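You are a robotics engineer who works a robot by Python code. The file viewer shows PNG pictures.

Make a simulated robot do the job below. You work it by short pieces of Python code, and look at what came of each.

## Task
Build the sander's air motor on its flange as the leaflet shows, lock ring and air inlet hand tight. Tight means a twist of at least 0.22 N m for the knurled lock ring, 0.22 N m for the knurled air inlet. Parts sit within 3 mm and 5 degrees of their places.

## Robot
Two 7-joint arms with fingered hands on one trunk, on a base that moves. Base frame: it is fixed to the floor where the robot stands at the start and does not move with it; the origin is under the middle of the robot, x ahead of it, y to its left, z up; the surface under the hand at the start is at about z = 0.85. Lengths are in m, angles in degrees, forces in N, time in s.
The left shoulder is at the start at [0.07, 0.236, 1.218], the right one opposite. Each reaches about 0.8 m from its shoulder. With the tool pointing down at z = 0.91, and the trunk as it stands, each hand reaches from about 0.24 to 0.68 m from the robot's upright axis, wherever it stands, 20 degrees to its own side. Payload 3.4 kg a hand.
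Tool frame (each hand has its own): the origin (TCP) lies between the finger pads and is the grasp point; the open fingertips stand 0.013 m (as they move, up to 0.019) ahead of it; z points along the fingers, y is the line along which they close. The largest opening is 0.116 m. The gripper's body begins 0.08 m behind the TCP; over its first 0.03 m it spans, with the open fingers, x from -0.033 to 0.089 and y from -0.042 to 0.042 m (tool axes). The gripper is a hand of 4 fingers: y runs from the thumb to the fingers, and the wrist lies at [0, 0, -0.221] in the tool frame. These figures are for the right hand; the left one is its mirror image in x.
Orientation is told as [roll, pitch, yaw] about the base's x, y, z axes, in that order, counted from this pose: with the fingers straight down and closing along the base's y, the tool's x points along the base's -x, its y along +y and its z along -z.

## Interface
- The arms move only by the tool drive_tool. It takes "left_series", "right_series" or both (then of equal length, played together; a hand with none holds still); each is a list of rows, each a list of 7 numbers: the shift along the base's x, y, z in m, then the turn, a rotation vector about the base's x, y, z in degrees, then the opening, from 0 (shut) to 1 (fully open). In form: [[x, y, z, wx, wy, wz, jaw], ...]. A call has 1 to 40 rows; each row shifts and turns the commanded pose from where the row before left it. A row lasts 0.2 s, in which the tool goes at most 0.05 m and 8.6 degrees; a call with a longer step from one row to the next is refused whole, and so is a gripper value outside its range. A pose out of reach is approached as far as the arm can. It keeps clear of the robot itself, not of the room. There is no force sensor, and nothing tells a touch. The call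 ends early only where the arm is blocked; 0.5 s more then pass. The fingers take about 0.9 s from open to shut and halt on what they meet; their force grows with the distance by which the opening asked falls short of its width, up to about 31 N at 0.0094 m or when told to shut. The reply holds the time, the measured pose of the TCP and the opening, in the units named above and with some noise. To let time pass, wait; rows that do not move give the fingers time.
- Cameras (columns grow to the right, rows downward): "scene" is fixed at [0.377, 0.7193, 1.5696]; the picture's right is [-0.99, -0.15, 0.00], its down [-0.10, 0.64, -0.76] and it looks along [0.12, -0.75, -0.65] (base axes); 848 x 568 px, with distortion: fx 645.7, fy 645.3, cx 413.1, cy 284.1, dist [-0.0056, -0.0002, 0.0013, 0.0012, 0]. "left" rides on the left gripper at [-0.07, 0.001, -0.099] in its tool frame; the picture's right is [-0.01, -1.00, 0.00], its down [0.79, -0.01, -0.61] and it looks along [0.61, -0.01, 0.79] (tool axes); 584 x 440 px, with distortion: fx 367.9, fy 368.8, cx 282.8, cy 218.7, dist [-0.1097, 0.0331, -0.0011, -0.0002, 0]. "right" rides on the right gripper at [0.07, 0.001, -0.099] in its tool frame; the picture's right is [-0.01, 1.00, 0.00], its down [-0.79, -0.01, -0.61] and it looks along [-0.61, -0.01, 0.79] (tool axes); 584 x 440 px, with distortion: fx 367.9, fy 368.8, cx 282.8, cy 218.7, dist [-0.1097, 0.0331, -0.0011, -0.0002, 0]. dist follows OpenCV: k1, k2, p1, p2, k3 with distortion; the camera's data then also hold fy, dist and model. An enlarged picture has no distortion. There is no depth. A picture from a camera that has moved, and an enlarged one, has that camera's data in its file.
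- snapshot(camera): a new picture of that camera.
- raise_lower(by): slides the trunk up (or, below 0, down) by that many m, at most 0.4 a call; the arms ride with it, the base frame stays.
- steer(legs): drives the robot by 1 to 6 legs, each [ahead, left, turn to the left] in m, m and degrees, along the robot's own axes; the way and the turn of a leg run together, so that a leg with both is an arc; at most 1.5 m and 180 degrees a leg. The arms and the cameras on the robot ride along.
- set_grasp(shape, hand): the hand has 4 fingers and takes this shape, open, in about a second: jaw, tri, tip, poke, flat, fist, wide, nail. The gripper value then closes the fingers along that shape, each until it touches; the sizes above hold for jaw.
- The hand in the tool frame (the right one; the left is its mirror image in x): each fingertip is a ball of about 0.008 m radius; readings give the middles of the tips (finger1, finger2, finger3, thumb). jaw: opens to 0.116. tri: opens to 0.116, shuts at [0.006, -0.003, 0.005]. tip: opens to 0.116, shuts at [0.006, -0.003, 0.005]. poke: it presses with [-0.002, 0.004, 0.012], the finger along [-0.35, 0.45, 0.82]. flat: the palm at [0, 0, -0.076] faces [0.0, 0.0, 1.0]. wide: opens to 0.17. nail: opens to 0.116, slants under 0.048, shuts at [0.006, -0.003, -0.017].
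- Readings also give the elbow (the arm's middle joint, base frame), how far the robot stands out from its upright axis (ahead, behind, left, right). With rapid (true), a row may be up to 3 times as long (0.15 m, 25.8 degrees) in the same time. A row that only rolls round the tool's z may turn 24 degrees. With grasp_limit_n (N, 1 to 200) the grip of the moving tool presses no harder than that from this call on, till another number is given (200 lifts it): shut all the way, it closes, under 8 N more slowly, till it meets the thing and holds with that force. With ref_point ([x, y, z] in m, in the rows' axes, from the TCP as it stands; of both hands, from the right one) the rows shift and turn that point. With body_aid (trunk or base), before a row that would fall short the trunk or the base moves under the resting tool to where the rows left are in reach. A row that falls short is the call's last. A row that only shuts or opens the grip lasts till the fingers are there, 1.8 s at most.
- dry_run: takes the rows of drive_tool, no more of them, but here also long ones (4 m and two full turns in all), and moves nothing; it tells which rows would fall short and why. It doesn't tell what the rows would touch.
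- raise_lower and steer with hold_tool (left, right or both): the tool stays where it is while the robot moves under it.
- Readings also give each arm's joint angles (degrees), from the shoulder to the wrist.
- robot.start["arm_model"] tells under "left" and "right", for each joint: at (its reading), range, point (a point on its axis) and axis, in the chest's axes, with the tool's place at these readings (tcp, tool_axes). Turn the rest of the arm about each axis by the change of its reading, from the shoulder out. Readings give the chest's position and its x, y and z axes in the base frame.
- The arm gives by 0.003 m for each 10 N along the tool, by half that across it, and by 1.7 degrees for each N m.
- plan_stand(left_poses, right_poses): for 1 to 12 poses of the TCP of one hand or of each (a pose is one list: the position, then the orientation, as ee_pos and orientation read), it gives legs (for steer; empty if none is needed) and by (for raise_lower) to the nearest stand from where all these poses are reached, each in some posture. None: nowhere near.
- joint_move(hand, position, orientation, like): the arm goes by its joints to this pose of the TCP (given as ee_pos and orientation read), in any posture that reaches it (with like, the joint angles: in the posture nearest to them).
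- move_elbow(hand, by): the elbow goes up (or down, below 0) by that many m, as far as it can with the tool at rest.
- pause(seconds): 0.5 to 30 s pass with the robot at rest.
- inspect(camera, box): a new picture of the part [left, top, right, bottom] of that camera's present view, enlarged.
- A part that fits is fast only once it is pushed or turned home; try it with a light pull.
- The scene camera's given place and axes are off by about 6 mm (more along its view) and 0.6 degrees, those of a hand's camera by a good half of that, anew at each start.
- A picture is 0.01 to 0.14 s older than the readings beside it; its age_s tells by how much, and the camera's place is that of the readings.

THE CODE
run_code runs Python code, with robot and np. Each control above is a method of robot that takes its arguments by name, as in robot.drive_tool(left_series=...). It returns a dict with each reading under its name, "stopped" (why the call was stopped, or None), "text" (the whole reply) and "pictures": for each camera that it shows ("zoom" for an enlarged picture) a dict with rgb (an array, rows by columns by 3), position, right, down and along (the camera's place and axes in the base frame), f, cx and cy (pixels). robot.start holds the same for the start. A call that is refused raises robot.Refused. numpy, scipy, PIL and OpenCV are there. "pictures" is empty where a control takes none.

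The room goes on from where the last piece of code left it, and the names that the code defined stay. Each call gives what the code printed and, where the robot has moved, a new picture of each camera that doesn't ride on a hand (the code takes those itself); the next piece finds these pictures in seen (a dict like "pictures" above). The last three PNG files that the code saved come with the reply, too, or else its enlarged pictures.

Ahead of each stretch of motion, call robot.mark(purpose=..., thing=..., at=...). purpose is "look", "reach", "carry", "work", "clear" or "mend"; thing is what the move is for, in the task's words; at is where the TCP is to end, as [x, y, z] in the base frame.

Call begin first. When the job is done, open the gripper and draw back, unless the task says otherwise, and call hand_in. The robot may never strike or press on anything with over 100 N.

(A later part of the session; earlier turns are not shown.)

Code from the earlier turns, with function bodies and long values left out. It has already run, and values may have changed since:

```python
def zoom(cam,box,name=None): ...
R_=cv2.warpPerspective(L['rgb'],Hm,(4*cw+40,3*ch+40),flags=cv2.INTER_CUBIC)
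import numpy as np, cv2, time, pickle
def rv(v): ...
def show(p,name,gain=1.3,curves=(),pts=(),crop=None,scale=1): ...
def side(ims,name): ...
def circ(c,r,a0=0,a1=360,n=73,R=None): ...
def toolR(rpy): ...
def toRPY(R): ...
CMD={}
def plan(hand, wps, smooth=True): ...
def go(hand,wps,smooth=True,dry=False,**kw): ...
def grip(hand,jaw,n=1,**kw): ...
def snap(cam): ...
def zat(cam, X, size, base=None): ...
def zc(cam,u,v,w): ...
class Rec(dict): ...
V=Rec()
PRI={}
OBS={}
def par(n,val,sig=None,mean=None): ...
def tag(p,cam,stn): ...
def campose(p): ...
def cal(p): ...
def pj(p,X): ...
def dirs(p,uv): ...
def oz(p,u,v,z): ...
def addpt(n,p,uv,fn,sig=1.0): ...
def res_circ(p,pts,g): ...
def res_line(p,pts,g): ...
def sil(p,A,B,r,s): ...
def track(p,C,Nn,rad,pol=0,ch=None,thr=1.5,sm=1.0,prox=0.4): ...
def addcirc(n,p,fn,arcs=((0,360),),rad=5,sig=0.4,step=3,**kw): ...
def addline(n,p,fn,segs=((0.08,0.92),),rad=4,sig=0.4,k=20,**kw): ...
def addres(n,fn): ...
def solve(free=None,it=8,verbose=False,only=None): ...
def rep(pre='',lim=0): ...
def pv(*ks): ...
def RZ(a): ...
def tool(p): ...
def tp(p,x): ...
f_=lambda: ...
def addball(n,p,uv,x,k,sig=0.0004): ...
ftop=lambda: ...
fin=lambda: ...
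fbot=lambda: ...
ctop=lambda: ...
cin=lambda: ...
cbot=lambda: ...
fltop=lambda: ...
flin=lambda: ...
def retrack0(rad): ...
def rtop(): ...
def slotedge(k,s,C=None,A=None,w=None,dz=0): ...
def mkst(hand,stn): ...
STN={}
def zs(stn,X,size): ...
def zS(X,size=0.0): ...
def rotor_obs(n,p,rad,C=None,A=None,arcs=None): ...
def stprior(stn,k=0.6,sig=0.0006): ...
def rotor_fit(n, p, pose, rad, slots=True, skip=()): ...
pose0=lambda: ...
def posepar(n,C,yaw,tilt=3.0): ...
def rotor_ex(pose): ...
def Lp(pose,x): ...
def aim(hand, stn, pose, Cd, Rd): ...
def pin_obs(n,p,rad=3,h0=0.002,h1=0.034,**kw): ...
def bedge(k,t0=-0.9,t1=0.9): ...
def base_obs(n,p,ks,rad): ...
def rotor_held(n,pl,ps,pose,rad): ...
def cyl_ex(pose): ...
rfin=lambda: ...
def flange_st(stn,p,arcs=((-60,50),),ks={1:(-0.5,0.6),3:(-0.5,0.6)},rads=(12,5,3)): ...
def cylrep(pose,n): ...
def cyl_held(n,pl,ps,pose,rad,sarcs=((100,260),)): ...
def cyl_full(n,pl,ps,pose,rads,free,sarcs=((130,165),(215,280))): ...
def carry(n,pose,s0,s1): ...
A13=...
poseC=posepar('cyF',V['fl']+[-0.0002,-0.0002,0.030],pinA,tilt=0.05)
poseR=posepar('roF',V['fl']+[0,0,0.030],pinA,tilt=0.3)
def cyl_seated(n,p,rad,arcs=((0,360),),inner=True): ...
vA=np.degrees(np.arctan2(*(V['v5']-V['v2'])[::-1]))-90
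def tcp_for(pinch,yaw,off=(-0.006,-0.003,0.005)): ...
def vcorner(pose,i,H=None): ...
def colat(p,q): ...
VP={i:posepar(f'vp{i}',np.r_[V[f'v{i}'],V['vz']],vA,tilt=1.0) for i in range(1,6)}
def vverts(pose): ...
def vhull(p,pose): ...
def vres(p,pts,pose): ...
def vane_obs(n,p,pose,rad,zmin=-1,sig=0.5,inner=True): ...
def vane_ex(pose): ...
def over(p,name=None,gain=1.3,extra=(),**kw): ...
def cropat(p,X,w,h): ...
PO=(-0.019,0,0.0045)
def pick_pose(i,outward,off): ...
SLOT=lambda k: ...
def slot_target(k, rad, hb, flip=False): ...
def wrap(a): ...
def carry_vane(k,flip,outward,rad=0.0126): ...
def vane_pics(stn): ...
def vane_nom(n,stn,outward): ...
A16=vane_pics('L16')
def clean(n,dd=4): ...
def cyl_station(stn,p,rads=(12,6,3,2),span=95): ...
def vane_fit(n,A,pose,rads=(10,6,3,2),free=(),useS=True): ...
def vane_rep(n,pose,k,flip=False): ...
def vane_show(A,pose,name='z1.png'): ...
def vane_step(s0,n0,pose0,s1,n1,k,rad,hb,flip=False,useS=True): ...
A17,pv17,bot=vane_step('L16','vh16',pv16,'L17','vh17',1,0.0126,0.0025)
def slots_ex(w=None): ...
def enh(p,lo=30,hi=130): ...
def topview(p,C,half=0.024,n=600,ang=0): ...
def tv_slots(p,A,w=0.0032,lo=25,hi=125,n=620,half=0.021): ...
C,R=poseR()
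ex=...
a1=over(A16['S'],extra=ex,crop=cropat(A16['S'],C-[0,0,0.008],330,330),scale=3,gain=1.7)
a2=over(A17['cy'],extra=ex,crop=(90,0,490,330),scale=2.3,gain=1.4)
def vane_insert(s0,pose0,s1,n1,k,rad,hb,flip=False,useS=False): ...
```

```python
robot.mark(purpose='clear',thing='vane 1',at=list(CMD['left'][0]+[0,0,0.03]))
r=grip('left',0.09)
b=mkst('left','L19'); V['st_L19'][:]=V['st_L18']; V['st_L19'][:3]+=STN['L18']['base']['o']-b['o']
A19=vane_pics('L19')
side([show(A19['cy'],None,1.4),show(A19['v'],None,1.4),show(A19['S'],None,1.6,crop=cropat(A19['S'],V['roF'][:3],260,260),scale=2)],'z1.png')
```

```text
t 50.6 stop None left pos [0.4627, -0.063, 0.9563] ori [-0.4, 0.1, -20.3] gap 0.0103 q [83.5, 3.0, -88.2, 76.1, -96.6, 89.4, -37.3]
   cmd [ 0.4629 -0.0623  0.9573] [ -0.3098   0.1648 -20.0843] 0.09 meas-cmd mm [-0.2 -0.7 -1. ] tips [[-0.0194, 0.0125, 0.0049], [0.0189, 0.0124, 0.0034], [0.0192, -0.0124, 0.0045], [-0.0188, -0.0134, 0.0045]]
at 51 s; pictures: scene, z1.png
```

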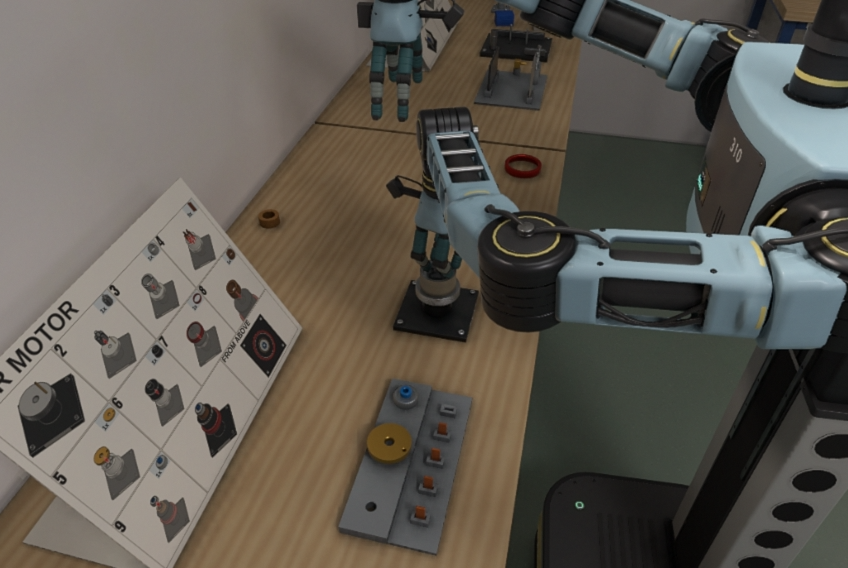

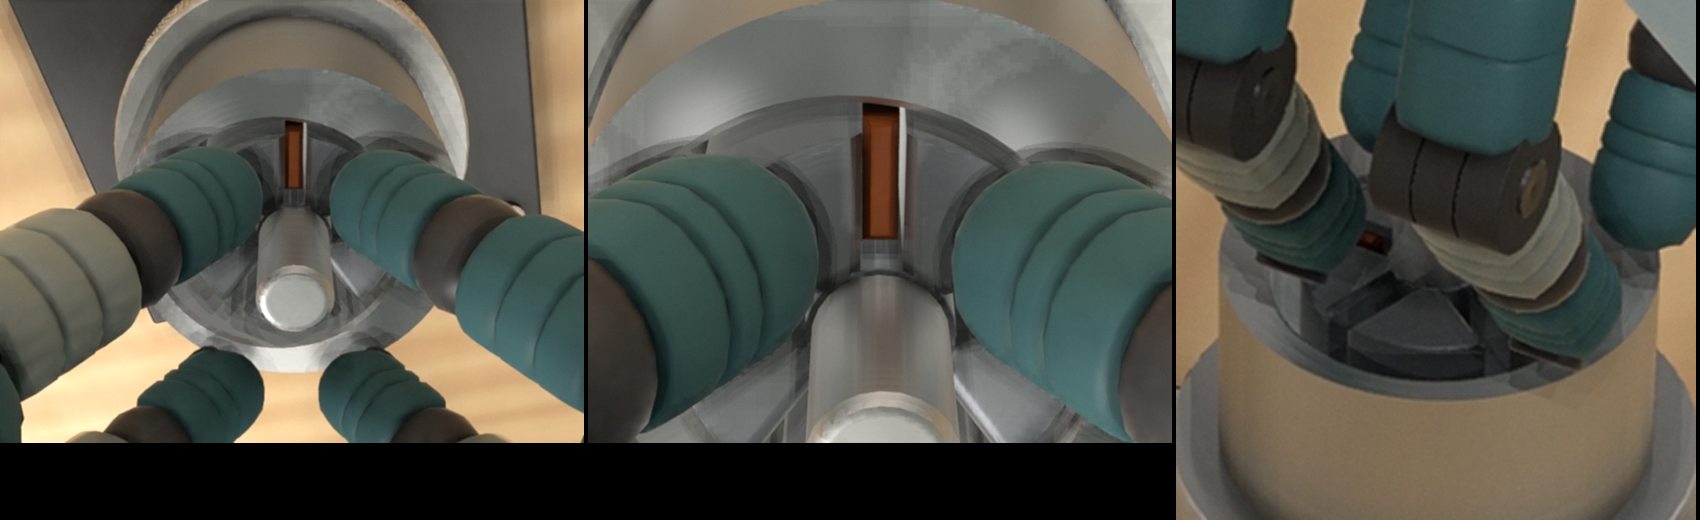

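```python
cyl_station('L19',A19['cy'],rads=(6,3,2),span=60)
addcirc('cs_L19_far',A19['cy'],lambda:(Lp(poseC,[0,0,0]),0.029),arcs=((242,262),),rad=3)
for s in(-1,1): addline(f'cs_L19_s{s}',A19['cy'],lambda s=s:sil(A19['cy'],V['roF'][:3]+[0,0,0.005],V['roF'][:3]+[0,0,0.018],V['shR2'][0],s),rad=3,thr=1.0)
solve(free=['st_L19']); print('tool-cmd',(tool(b)[0]-STN['L19']['cmd'][0])*1e3)
Q=RZ(np.radians(SLOT(1)))
for uv in[(880-588,239),(880-588,113),(880-588,275)]:
    for z in(0,-0.001): print(uv,z,Q.T@(oz(A19['v'],*uv,V['roF'][2]+z)-V['roF'][:3])*1e3)
C,R=slot_target(1,0.0135,-0.0298)
pz=lambda:(C,R)
side([over(A19['v'],gain=1.5,extra=vane_ex(pz)[:1]+[circ(V['roF'][:3],0.0063)],crop=(180,60,420,330),scale=2.5),over(A19['S'],gain=2,extra=vane_ex(pz)[:1],crop=cropat(A19['S'],C,100,100),scale=6)],'z1.png')
```

```text
tool-cmd [-0.2926 -0.4662  0.0538]
(292, 239) 0 [9.1056 0.0295 0.    ]
(292, 239) -0.001 [ 8.6491  0.0069 -1.    ]
(292, 113) 0 [19.7767  0.236   0.    ]
(292, 113) -0.001 [19.4096  0.2152 -1.    ]
(292, 275) 0 [ 5.846  -0.0336  0.    ]
(292, 275) -0.001 [ 5.3622 -0.0567 -1.    ]
at 51 s; pictures: z1.png
```

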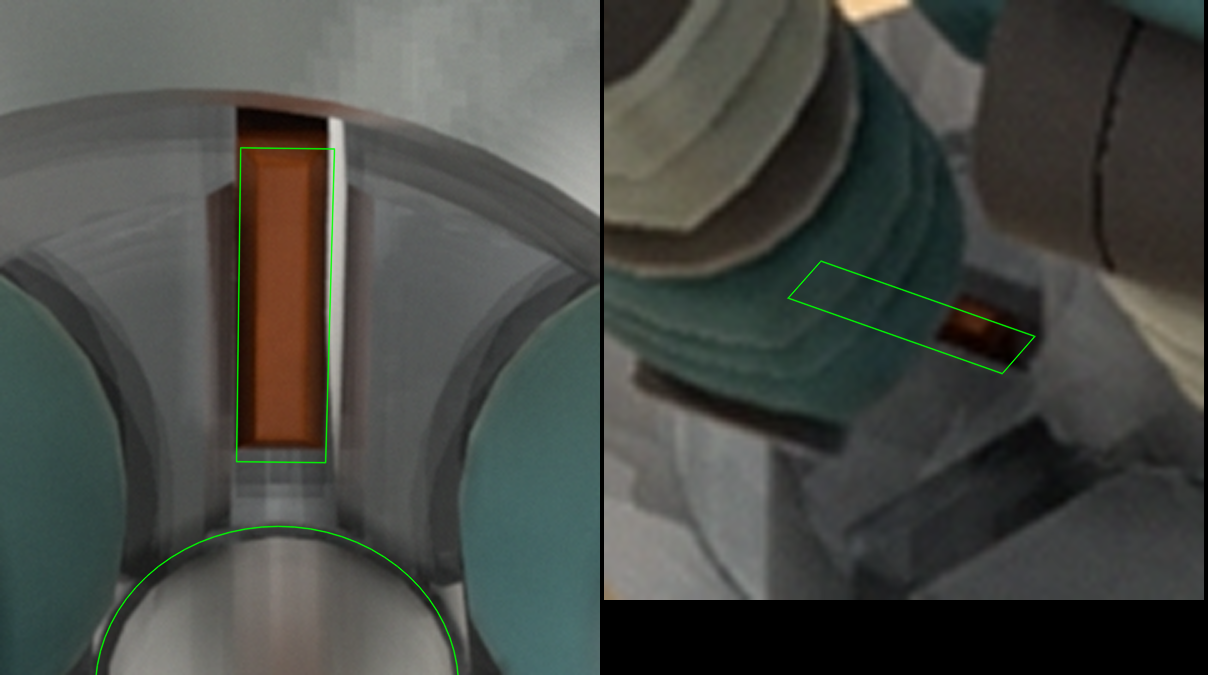

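```python
def tcp_for(pinch,ori,off=PO):
    ori=ori if np.ndim(ori) else [0,0,ori]; return np.array(pinch,float)-toolR(ori)@np.array(off)
OFFT=np.array([-0.0004,0.0003,-0.0005])
def goto_vane(i,outward,pitch,stn):
    C,R=VP[i](); ori=np.array([0,pitch,vA]); g=tcp_for(C+R@[outward*0.0015,0,-0.005],ori)-OFFT
    robot.mark(purpose='reach',thing=f'vane {i}',at=list(g))
    p0,o0,_=CMD['left']; d=g[:2]-p0[:2]; L_=np.linalg.norm(d); u=d/L_; mix=lambda s:o0+(ori-o0)*s
    w=[(p0+[0,0,0.012],None,None,0.012),(p0+[0,0,0.032],None,None,0.02),(np.r_[p0[:2]+u*0.07,p0[2]+0.036],mix(0.07/L_),0.13,0.04),(np.r_[g[:2]-u*0.025,g[2]+0.05],mix(0.97),0.13,0.04),(g+[0,0,0.022],ori,0.13,0.022),(g,ori,0.13,0.011)]
    t=go('left',w,dry=True); assert 'every row is in reach' in t
    go('left',w)
    b=mkst('left',stn); stprior(stn,0.7,0.001); p=zs(stn,C-[0,0,0.008],0.06)
    for rad in(14,6,3):
        vane_obs('vg'+stn,p,VP[i],rad,zmin=0.866); solve(free=['st_'+stn])
    X,Rt=tool(b); e=R.T@(tp(b,PO)-C); print('pinch point in vane frame mm',e*1e3,'true-cmd',(X-STN[stn]['cmd'][0])*1e3)
    side([show(b,None,1.1),over(p,gain=1.3)],'z1.png'); return e
e=goto_vane(2,1,8,'L20')
```

```text
14 rows: every row is in reach
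t 54.6 stop None left pos [0.4098, 0.1887, 0.886] ori [-0.2, 8.2, -5.0] gap 0.0142 q [74.2, 50.1, -91.0, 107.9, -97.3, 85.4, -36.8]
   cmd [0.411  0.1886 0.8865] [ 0.      8.     -4.6969] 0.13 meas-cmd mm [-1.2  0.1 -0.5] tips [[-0.0186, 0.0153, 0.005], [0.0192, 0.0147, 0.0038], [0.0194, -0.0154, 0.0043], [-0.0185, -0.0146, 0.0036]]
pinch point in vane frame mm [ 1.6379 -0.0171 -5.1028] true-cmd [-0.2415  0.3469 -0.5625]
at 55 s; pictures: scene, z1.png
```

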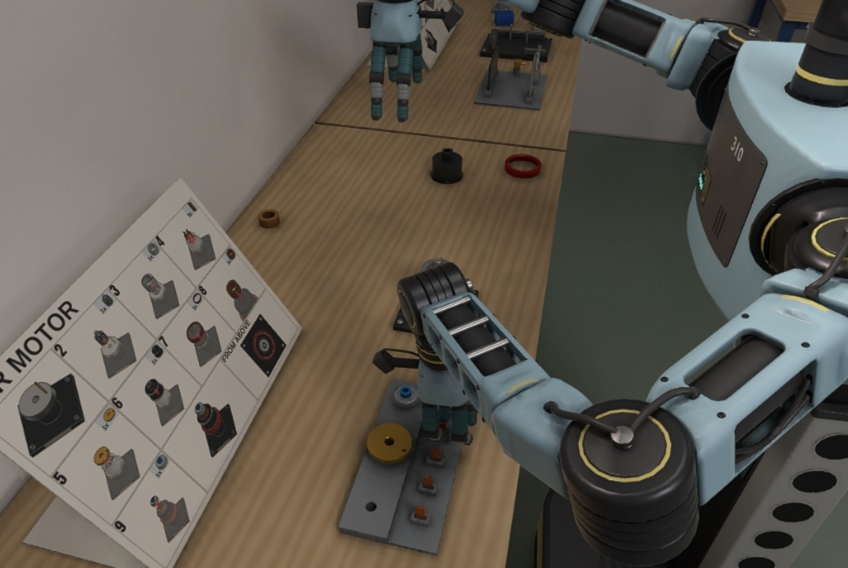

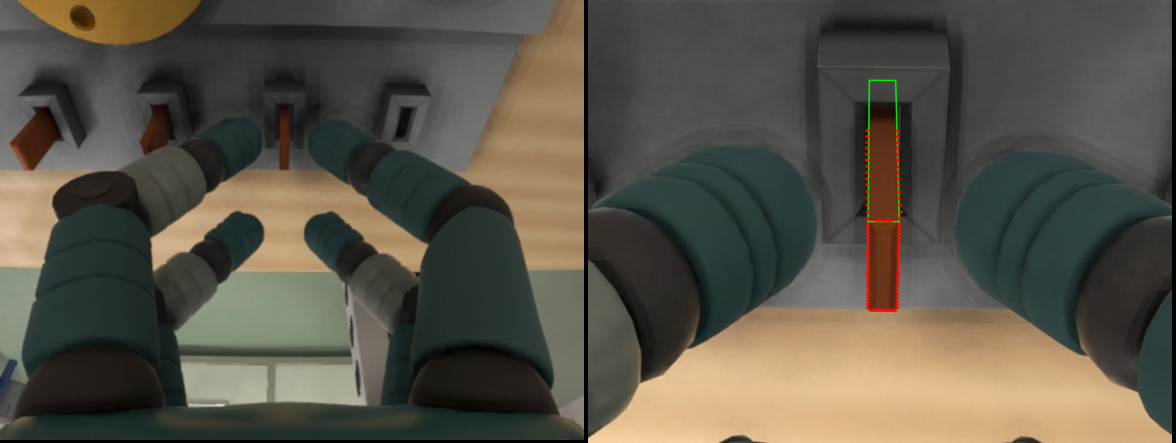

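```python
OFFF=np.array([-0.0007,-0.0003,0.0003])
def pinch_carry(i,s0,s1,n1,k,flip,rad=0.0127,hb=0.023):
    r=grip('left',0.0,grasp_limit_n=8)
    C,R=VP[i](); X,Rt=tool(STN[s0]['base']); relC=Rt.T@(C-X)+[0,-0.0005,-0.0003]; relR=Rt.T@R
    Cd,Rd=slot_target(k,rad,hb,flip); Rn=Rd@relR.T; ori=toRPY(Rn); ori[0]=0; ori[1]=CMD['left'][1][1]; H=Cd-toolR(ori)@relC-OFFF
    robot.mark(purpose='carry',thing=f'vane {i}',at=list(H-[0,0,hb+0.01]))
    p0,o0,_=CMD['left']; d=H[:2]-p0[:2]; L_=np.linalg.norm(d); u=d/L_; mix=lambda s:o0+(ori-o0)*s
    w=[(p0+[0,0,0.014],None,0,0.007),(p0+[0,0,0.035],None,0,0.02),(np.r_[p0[:2]+u*L_*0.42,H[2]+0.002],mix(0.45),0,0.04),(np.r_[H[:2]-u*0.03,H[2]+0.006],mix(0.97),0,0.04),(H,ori,0,0.02)]
    t=go('left',w,dry=True); assert 'every row is in reach' in t
    go('left',w)
    b=mkst('left',s1); stprior(s1,0.7,0.001); A=vane_pics(s1); cyl_station(s1,A['cy'])
    X,Rt=tool(b); Rv=Rt@relR; pose=posepar(n1,X+Rt@relC,np.degrees(np.arctan2(Rv[1,0],Rv[0,0])),tilt=3); PRI[n1][1][:3]=0.002
    vane_fit(n1,A,pose,rads=(9,5,3,2)); solve(free=[n1,'st_'+s1])
    rep('cs_'+s1); rep(n1); vane_rep(n1,pose,k,flip); X,Rt=tool(b); print('tool-cmd',(X-STN[s1]['cmd'][0])*1e3,'in tool',Rt.T@(pose()[0]-X)*1e3,'planned',relC*1e3)
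    vane_show(A,pose); side([tv_slots(A['cy'],SLOT(0),0.003,hi=140),tv_slots(A['S'],SLOT(0),0.003,lo=10,hi=80)],'z2.png')
    return A,pose
A21,pv21=pinch_carry(2,'L20','L21','vh21',2,False)
```

```text
t 55.8 stop None left pos [0.41, 0.1889, 0.8859] ori [-0.2, 8.2, -5.0] gap 0.0001 q [74.2, 50.1, -91.0, 107.8, -97.3, 85.4, -36.8]
   cmd [0.411  0.1886 0.8865] [ 0.      8.     -4.6969] 0.0 meas-cmd mm [-1.   0.3 -0.6] tips [[-0.019, 0.0059, 0.0048], [0.0185, 0.0058, 0.0045], [0.0189, -0.0058, 0.0042], [-0.0185, -0.0071, 0.0037]]
14 rows: every row is in reach
t 59.6 stop None left pos [0.465, -0.0678, 0.9932] ori [-0.1, 8.0, 50.7] gap 0.0001 q [84.7, 4.5, -83.5, 73.8, -90.0, 90.1, 29.7]
   cmd [ 0.4659 -0.0674  0.9931] [ 0.      8.     51.0275] 0.0 meas-cmd mm [-0.9 -0.4  0.1] tips [[-0.019, 0.006, 0.0048], [0.0185, 0.0058, 0.0045], [0.0189, -0.0058, 0.0042], [-0.0185, -0.0071, 0.0037]]
cs_L21_i:n63 +0.24/0.24; cs_L21_t:n41 -0.25/0.25; cs_L21_f:n15 +0.25/0.70
vh21L_h:n77 -0.05/0.17; vh21L_in:n6 -0.57/0.57; vh21S_h:n39 -0.01/0.09
slot frame (radial,side,up) mm: bottom [12.5  -1.99 23.64] top [12.64 -1.21 52.81] rot deg [-1.52  0.28 -0.1 ] sd [0.06 0.1  0.09] [0.14 0.14 0.31]
tool-cmd [-0.3005 -1.4744 -0.0187] in tool [-17.101   -0.5998  -1.6605] planned [-16.6284  -0.5063  -0.606 ]
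at 60 s; pictures: scene, z1.png, z2.png
```

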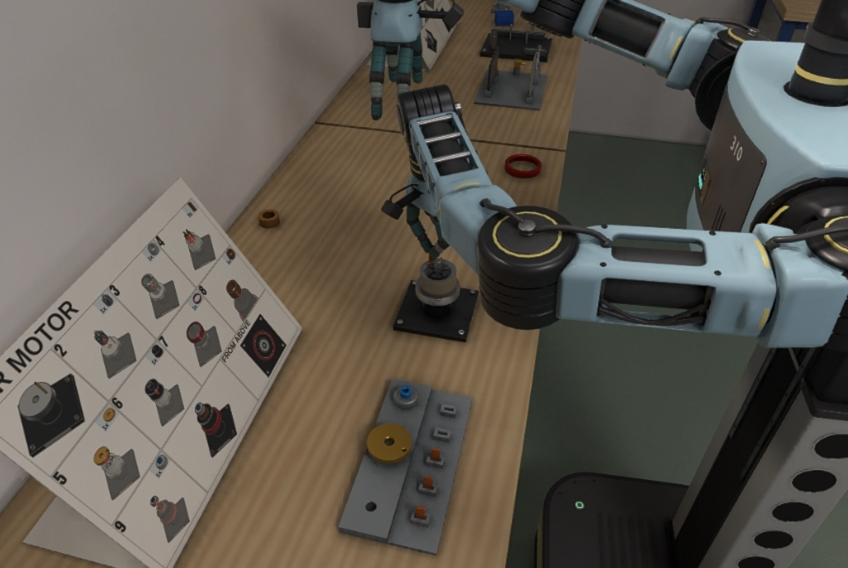

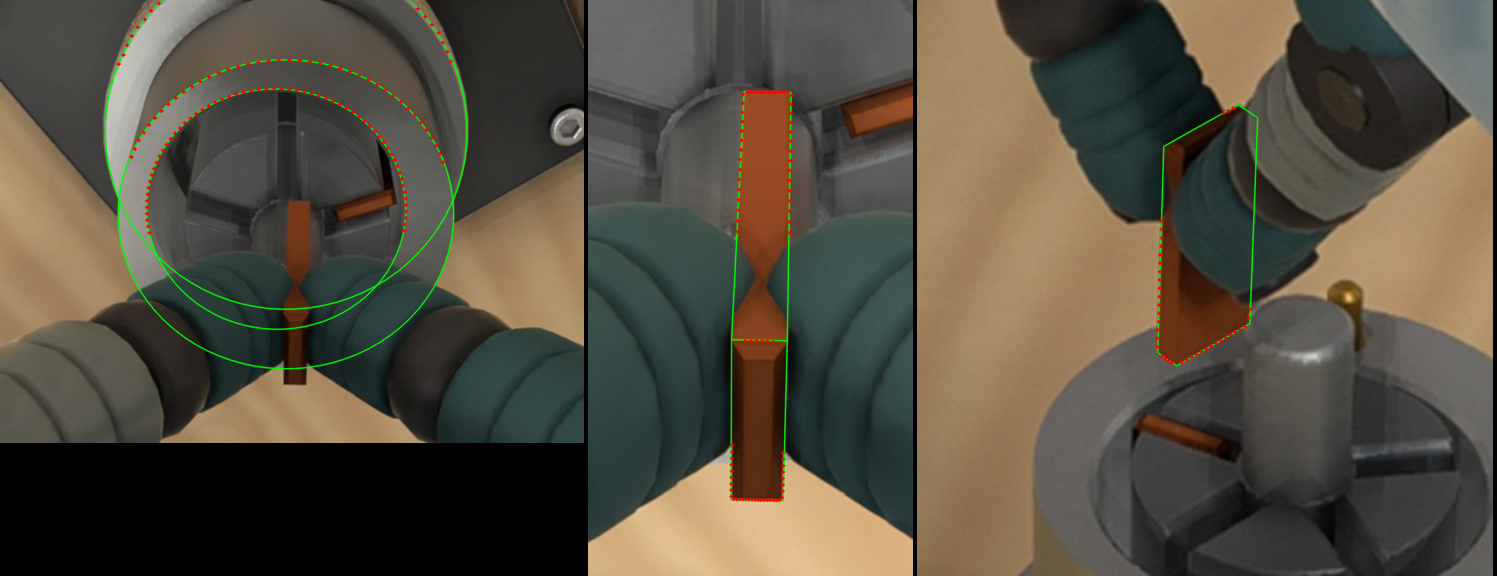

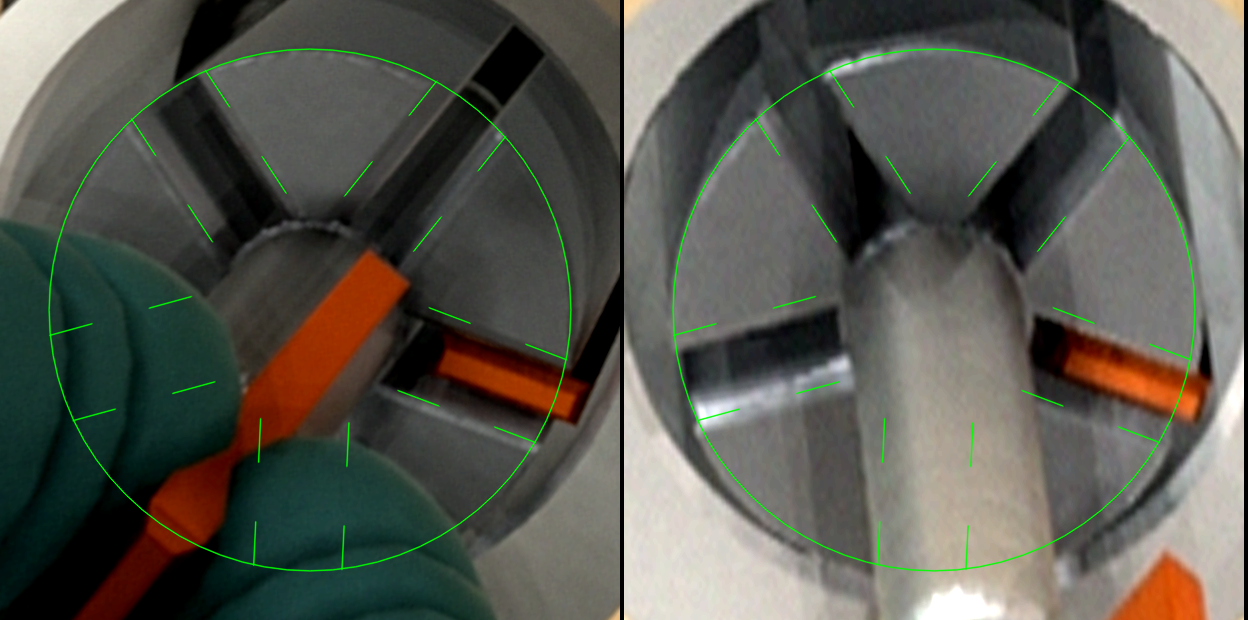

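```python
A22,pv22,bot=vane_step('L21','vh21',pv21,'L22','vh22',2,0.0127,0.0025)
```

```text
t 60.9 stop None left pos [0.4642, -0.0665, 0.9724] ori [1.6, 8.0, 51.3] gap 0.0001 q [83.0, 3.6, -85.0, 71.9, -90.5, 89.4, 29.2]
   cmd [ 0.4651 -0.0666  0.9719] [ 1.5324  7.7239 51.3394] 0.0 meas-cmd mm [-0.9  0.1  0.5] tips [[-0.019, 0.006, 0.0048], [0.0185, 0.0058, 0.0045], [0.0189, -0.0058, 0.0042], [-0.0185, -0.0071, 0.0037]]
moved in hand mm [0.0826 0.1146 0.1304]
cs_L22_i:n51 +0.15/0.59; cs_L22_t:n43 -0.20/0.20; cs_L22_f:n13 +0.19/0.36
vh22L_h:n77 -0.06/0.23; vh22L_in:n6 -0.87/0.87; vh22S_h:n35 +0.02/0.20
slot frame (radial,side,up) mm: bottom [12.88  1.04  2.59] top [12.99  0.99 31.76] rot deg [0.1  0.2  0.36] sd [0.06 0.08 0.08] [0.13 0.14 0.32]
tool-cmd [-0.9004 -0.8143 -0.0884]
at 61 s; pictures: scene, z1.png
```

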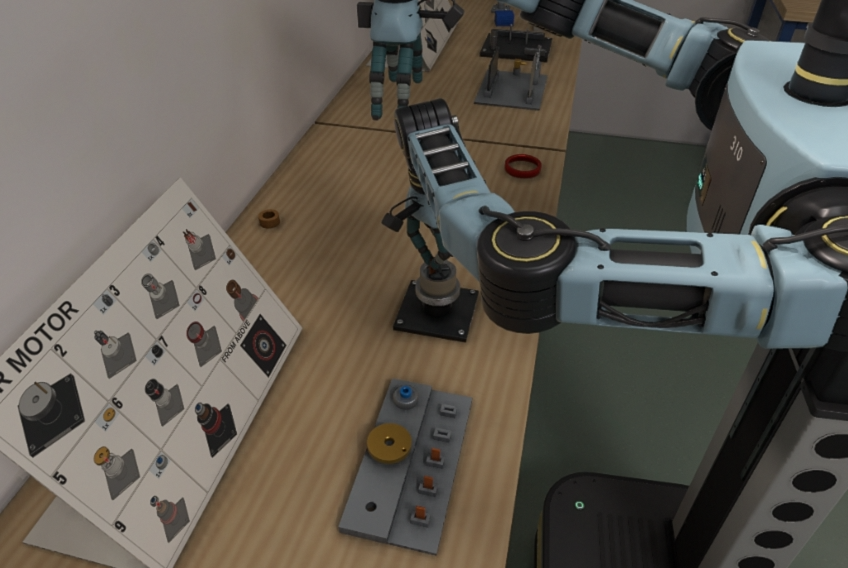

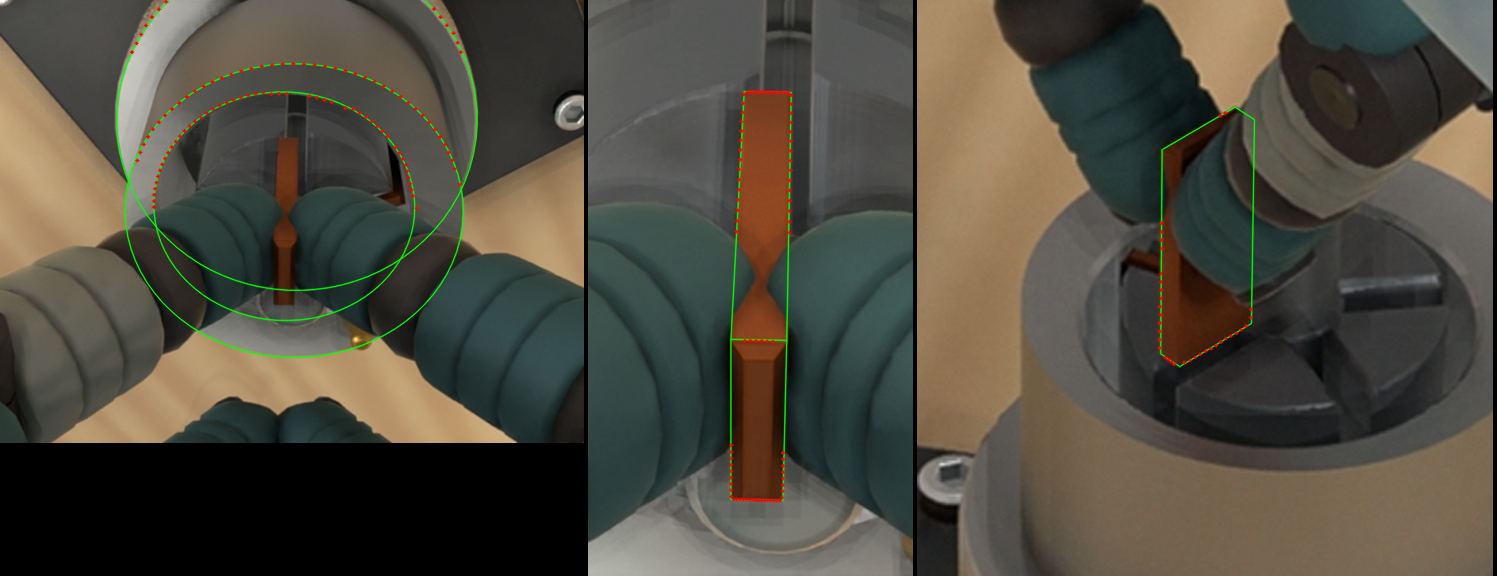

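```python
def vane_insert(s0,pose0,s1,n1,k,rad,hb,flip=False,useS=False,gain=0.75):
    C,R=slot_target(k,rad,hb,flip); C0,R0_=pose0(); b0=C0+R0_@[0,0,-V['vd'][2]]; C[:2]+=(1-gain)*(b0-C)[:2]
    Xc,oc=aim('left',s0,pose0,C,R); p0=CMD['left'][0]
    r=go('left',[(np.r_[Xc[:2],p0[2]-0.001],oc,0,0.001,2.0),(Xc,oc,0,0.003)])
    b=mkst('left',s1); stprior(s1,0.7,0.001); A=vane_pics(s1); cyl_station(s1,A['cy'],rads=(8,4,2),span=70)
    pose=carry(n1,pose0,s0,s1); Xa=V[n1].copy(); PRI[n1]=(Xa.copy(),np.array([.001]*3+[.05]*3)); vane_fit(n1,A,pose,rads=(5,3,2),useS=useS); mv=V[n1][:3]-Xa[:3]; print('moved in hand mm',mv*1e3)
    bot=vane_rep(n1,pose,k,flip); print('tool-cmd',(tool(b)[0]-STN[s1]['cmd'][0])*1e3); vane_show(A,pose)
    return A,pose,bot,mv
A23,pv23,bot,mv=vane_insert('L22',pv22,'L23','vh23',2,0.0127,-0.010)
```

```text
t 62.7 stop None left pos [0.464, -0.0671, 0.9597] ori [1.4, 7.8, 50.8] gap 0.0001 q [81.9, 3.3, -86.0, 71.3, -91.5, 88.2, 28.4]
   cmd [ 0.4654 -0.0672  0.9592] [ 1.4293  7.5186 50.9622] 0.0 meas-cmd mm [-1.4  0.1  0.5] tips [[-0.019, 0.006, 0.0048], [0.0185, 0.0058, 0.0045], [0.0189, -0.0058, 0.0042], [-0.0185, -0.0071, 0.0037]]
moved in hand mm [-0.2833 -0.294  -0.5069]
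slot frame (radial,side,up) mm: bottom [ 12.86  -0.47 -11.2 ] top [12.54 -0.33 17.98] rot deg [-0.26 -0.64 -0.7 ] sd [0.17 0.2  0.33] [0.2  0.19 0.32]
tool-cmd [-0.336  -1.0052 -0.8357]
at 63 s; pictures: scene, z1.png
```

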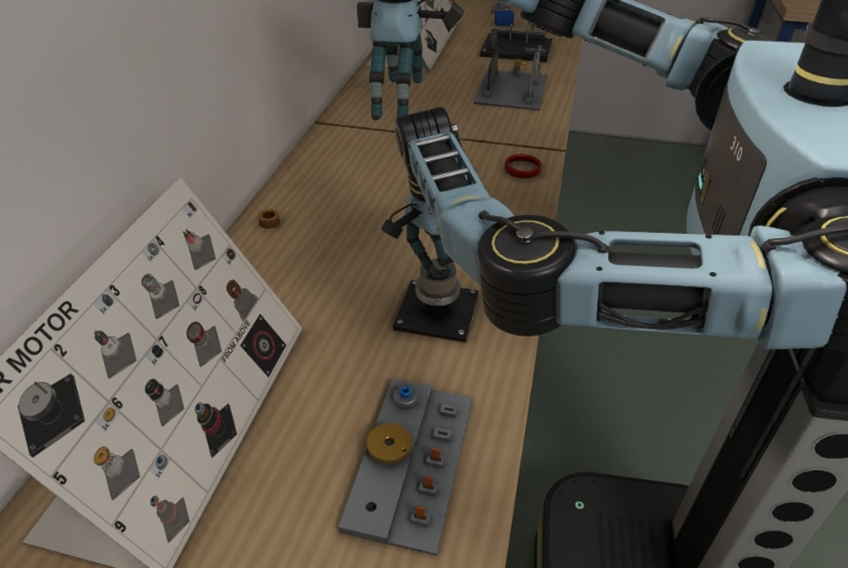

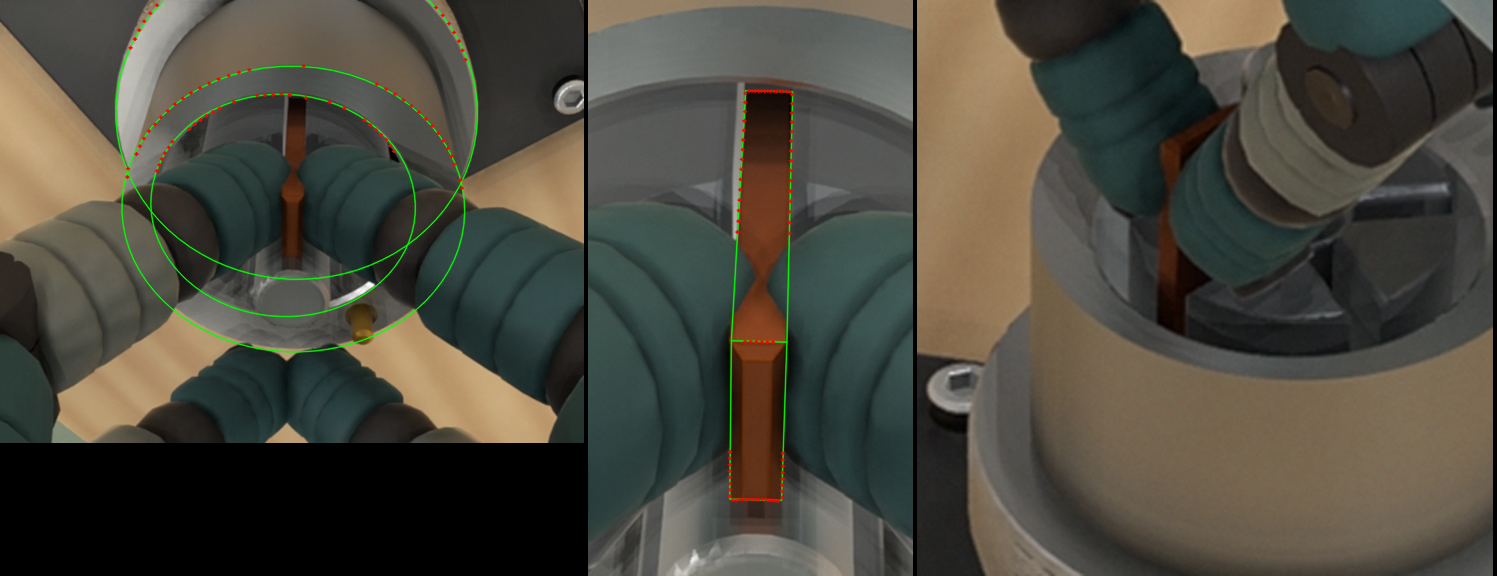

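```python
def release_vane(i,k,s0,s1):
    robot.mark(purpose='clear',thing=f'vane {i}',at=list(CMD['left'][0]+[0,0,0.03]))
    grip('left',0.09)
    b=mkst('left',s1); V['st_'+s1][:]=V['st_'+s0]; V['st_'+s1][:3]+=STN[s0]['base']['o']-b['o']
    A=vane_pics(s1); C,R=slot_target(k,0.0127,-0.0295); ex=vane_ex(lambda:(C,R))[:1]
    side([over(A['cy'],gain=1.4,extra=ex),over(A['S'],gain=1.8,crop=cropat(A['S'],V['roF'][:3],220,220),scale=2,extra=ex)],'z2.png')
    # is the vane still standing above the rotor?
    Ct,_=slot_target(k,0.0127,-0.012); c=colat(A['v'],pj(A['v'],Ct))[0]; c2=colat(A['cy'],pj(A['cy'],C))[0]; print('colour where the top was',c,'in slot',c2)
    return c[0]<1.5*c[1]
ok=release_vane(2,2,'L23','L24')
if ok: e=goto_vane(3,1,0,'L25')
```

```text
t 63.8 stop None left pos [0.4638, -0.067, 0.9596] ori [1.4, 7.8, 50.8] gap 0.01 q [81.9, 3.3, -86.0, 71.4, -91.5, 88.2, 28.4]
   cmd [ 0.4654 -0.0672  0.9592] [ 1.4293  7.5186 50.9622] 0.09 meas-cmd mm [-1.6  0.2  0.4] tips [[-0.0192, 0.0124, 0.0044], [0.019, 0.0119, 0.0039], [0.0183, -0.012, 0.0033], [-0.0186, -0.0133, 0.0052]]
colour where the top was [88.2742 84.4545 80.1547] in slot [65.3308 33.803  17.74  ]
15 rows: every row is in reach
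t 68.0 stop None left pos [0.4123, 0.231, 0.8838] ori [-0.1, 0.0, -4.7] gap 0.0137 q [73.5, 60.6, -92.3, 115.2, -104.8, 78.5, -38.4]
   cmd [0.4137 0.2307 0.8838] [ 0.      0.     -4.6969] 0.13 meas-cmd mm [-1.4  0.3 -0. ] tips [[-0.0187, 0.0153, 0.0048], [0.0191, 0.0162, 0.0047], [0.0184, -0.015, 0.0045], [-0.0192, -0.0154, 0.0049]]
pinch point in vane frame mm [ 1.2116 -0.0214 -5.3488] true-cmd [-0.6864  0.2991 -0.8437]
at 68 s; pictures: scene, z2.png, z1.png
```

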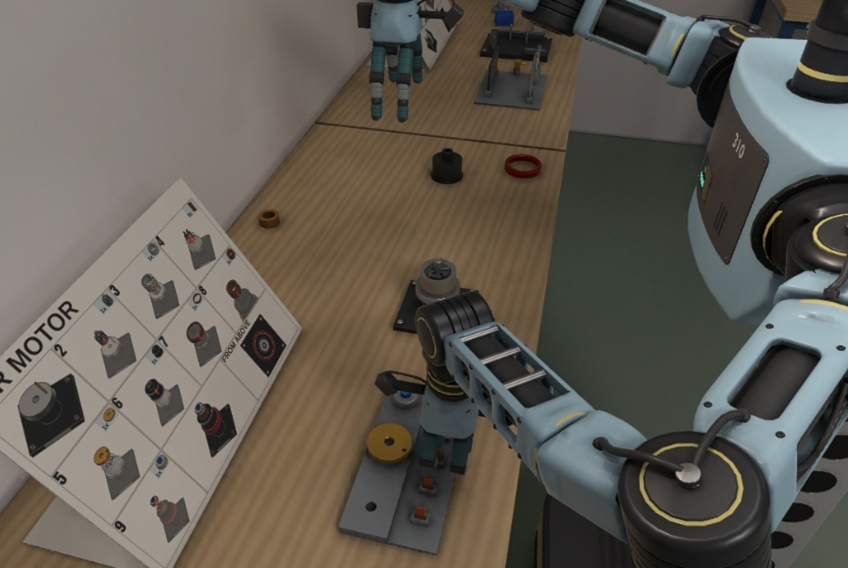

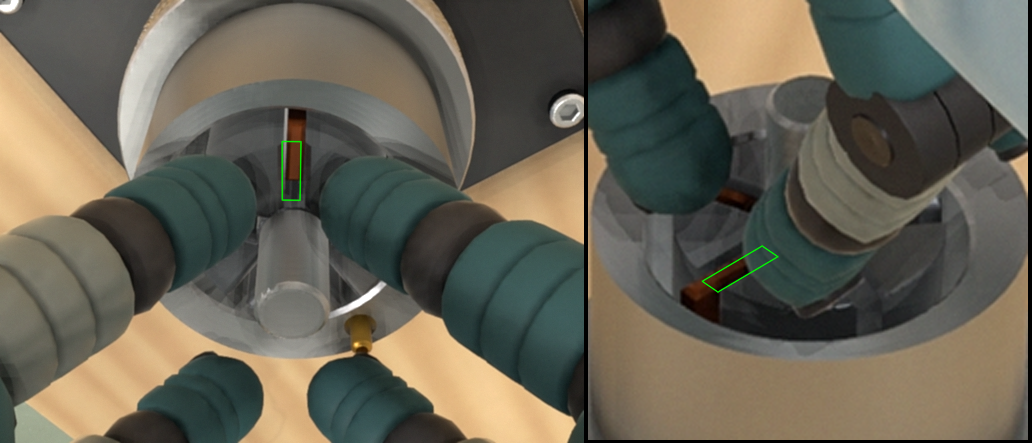

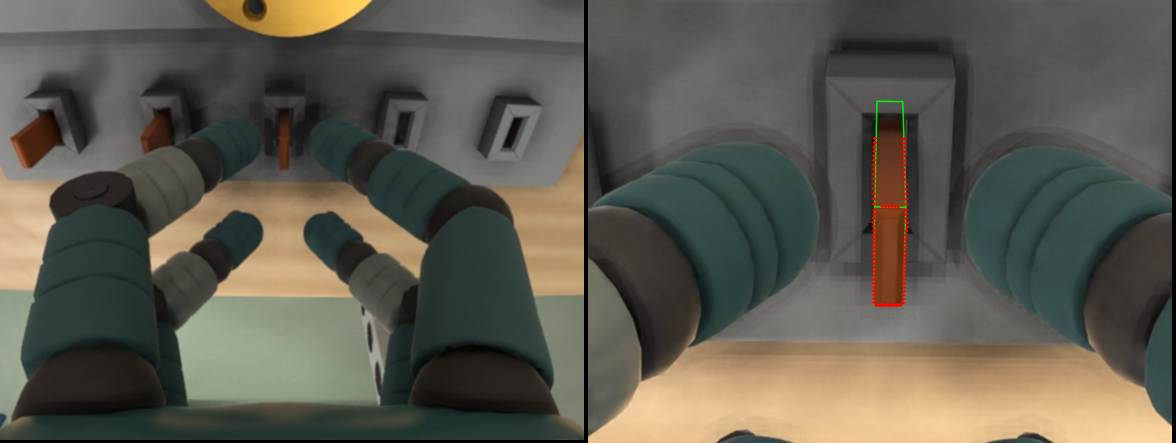

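```python
sv=zS(V['roF'][:3])
def seat_ex(rs):
    out=[]
    for k,r_ in rs.items():
        C,R=slot_target(k,r_,-0.0295); out+=vane_ex(lambda:(C,R))[:1]
    return out
a1=over(sv,gain=2,crop=cropat(sv,V['roF'][:3],220,200),scale=4,extra=seat_ex({1:0.0139,2:0.0165}))
side([a1,tv_slots(sv,SLOT(0),0.003,lo=10,hi=100,n=800,half=0.027)],'z1.png')
Lz=np.clip(R_*1.5,0,255).astype(np.uint8)
zz=zoom('scene',[70,425,140,472]); zz2=zoom('scene',[165,212,235,259])
side([show(zz,None,1.8),show(zz2,None,1.8)],'z2.png')
```

```text
at 68 s; pictures: z1.png, z2.png
```

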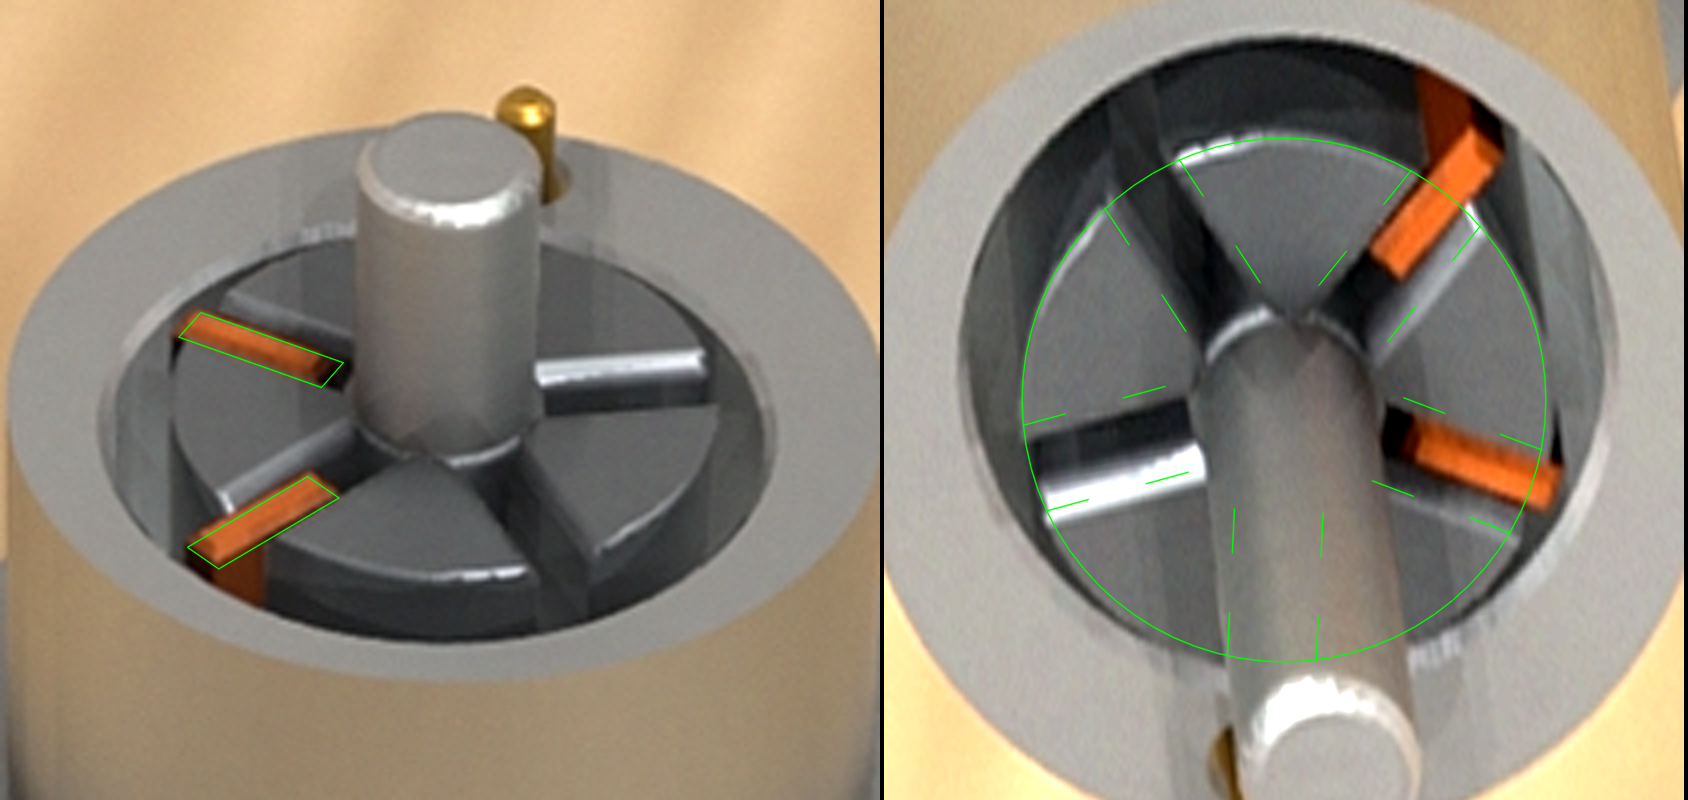

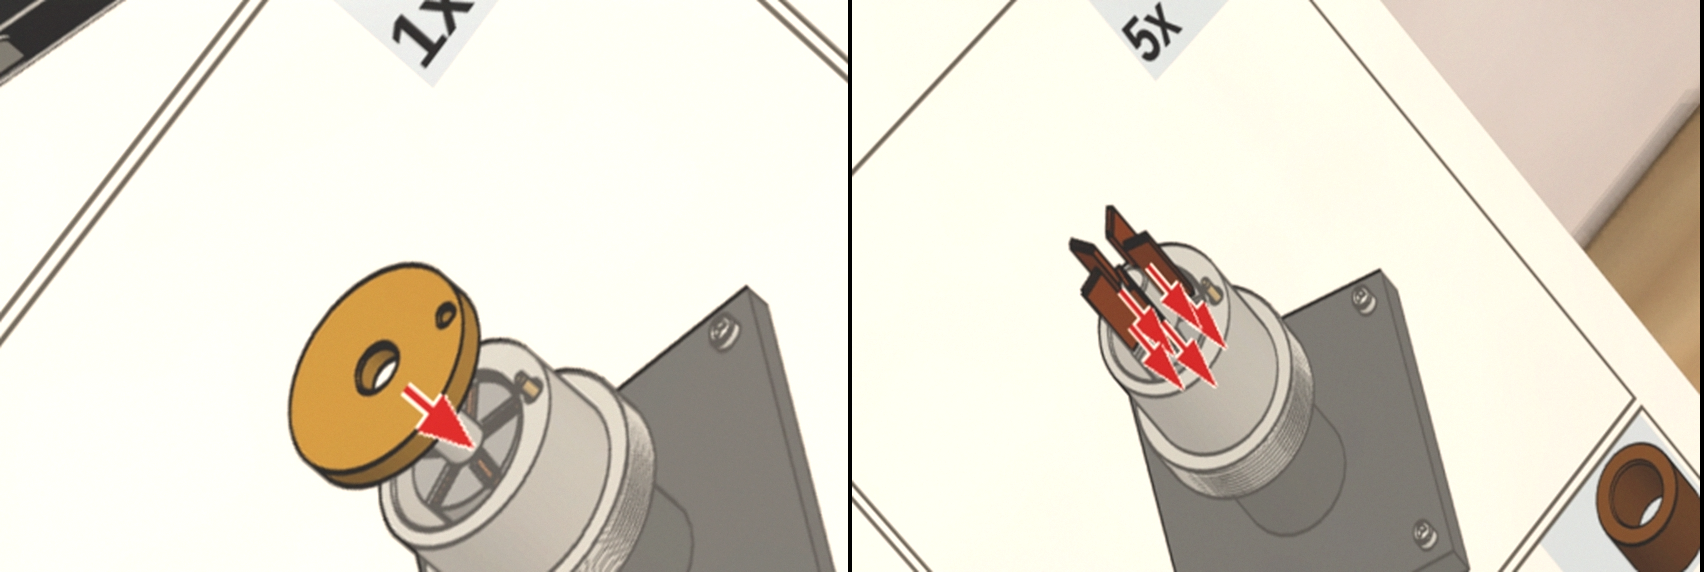

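```python
OFFF=np.array([-0.0006,-0.0006,0.0003])
A26,pv26=pinch_carry(3,'L25','L26','vh26',0,False,rad=0.0125)
```

```text
t 69.2 stop None left pos [0.4124, 0.2312, 0.8835] ori [-0.1, 0.0, -4.7] gap 0.0 q [73.4, 60.6, -92.3, 115.2, -104.8, 78.5, -38.5]
   cmd [0.4137 0.2307 0.8838] [ 0.      0.     -4.6969] 0.0 meas-cmd mm [-1.3  0.5 -0.3] tips [[-0.0185, 0.0082, 0.0043], [0.0182, 0.0066, 0.0045], [0.0187, -0.0045, 0.0038], [-0.0193, -0.006, 0.0034]]
18 rows: every row is in reach
t 74.2 stop None left pos [0.4689, -0.0585, 0.9887] ori [-0.1, -0.2, -92.6] gap 0.0 q [86.4, 3.1, -87.5, 75.3, -94.2, 91.1, -110.5]
   cmd [ 0.4694 -0.0592  0.9902] [  0.       0.     -92.6508] 0.0 meas-cmd mm [-0.5  0.7 -1.5] tips [[-0.0185, 0.0082, 0.0043], [0.0182, 0.0066, 0.0045], [0.0189, -0.0054, 0.0051], [-0.0193, -0.006, 0.0034]]
cs_L26_i:n51 -0.11/0.26; cs_L26_t:n38 -0.04/0.17; cs_L26_f:n26 +0.11/0.46
vh26L_h:n58 -0.02/0.24; vh26L_in:n4 +0.12/0.99; vh26S_h:n16 -0.01/0.04
slot frame (radial,side,up) mm: bottom [11.52  1.6  22.99] top [12.28  1.61 52.16] rot deg [-0.02  1.5   0.01] sd [0.05 0.09 0.08] [0.17 0.13 0.25]
tool-cmd [ 0.1229  0.1047 -0.1718] in tool [-18.289    0.4484  -1.5503] planned [-17.7634  -0.4645  -1.143 ]
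at 74 s; pictures: scene, z1.png, z2.png
```

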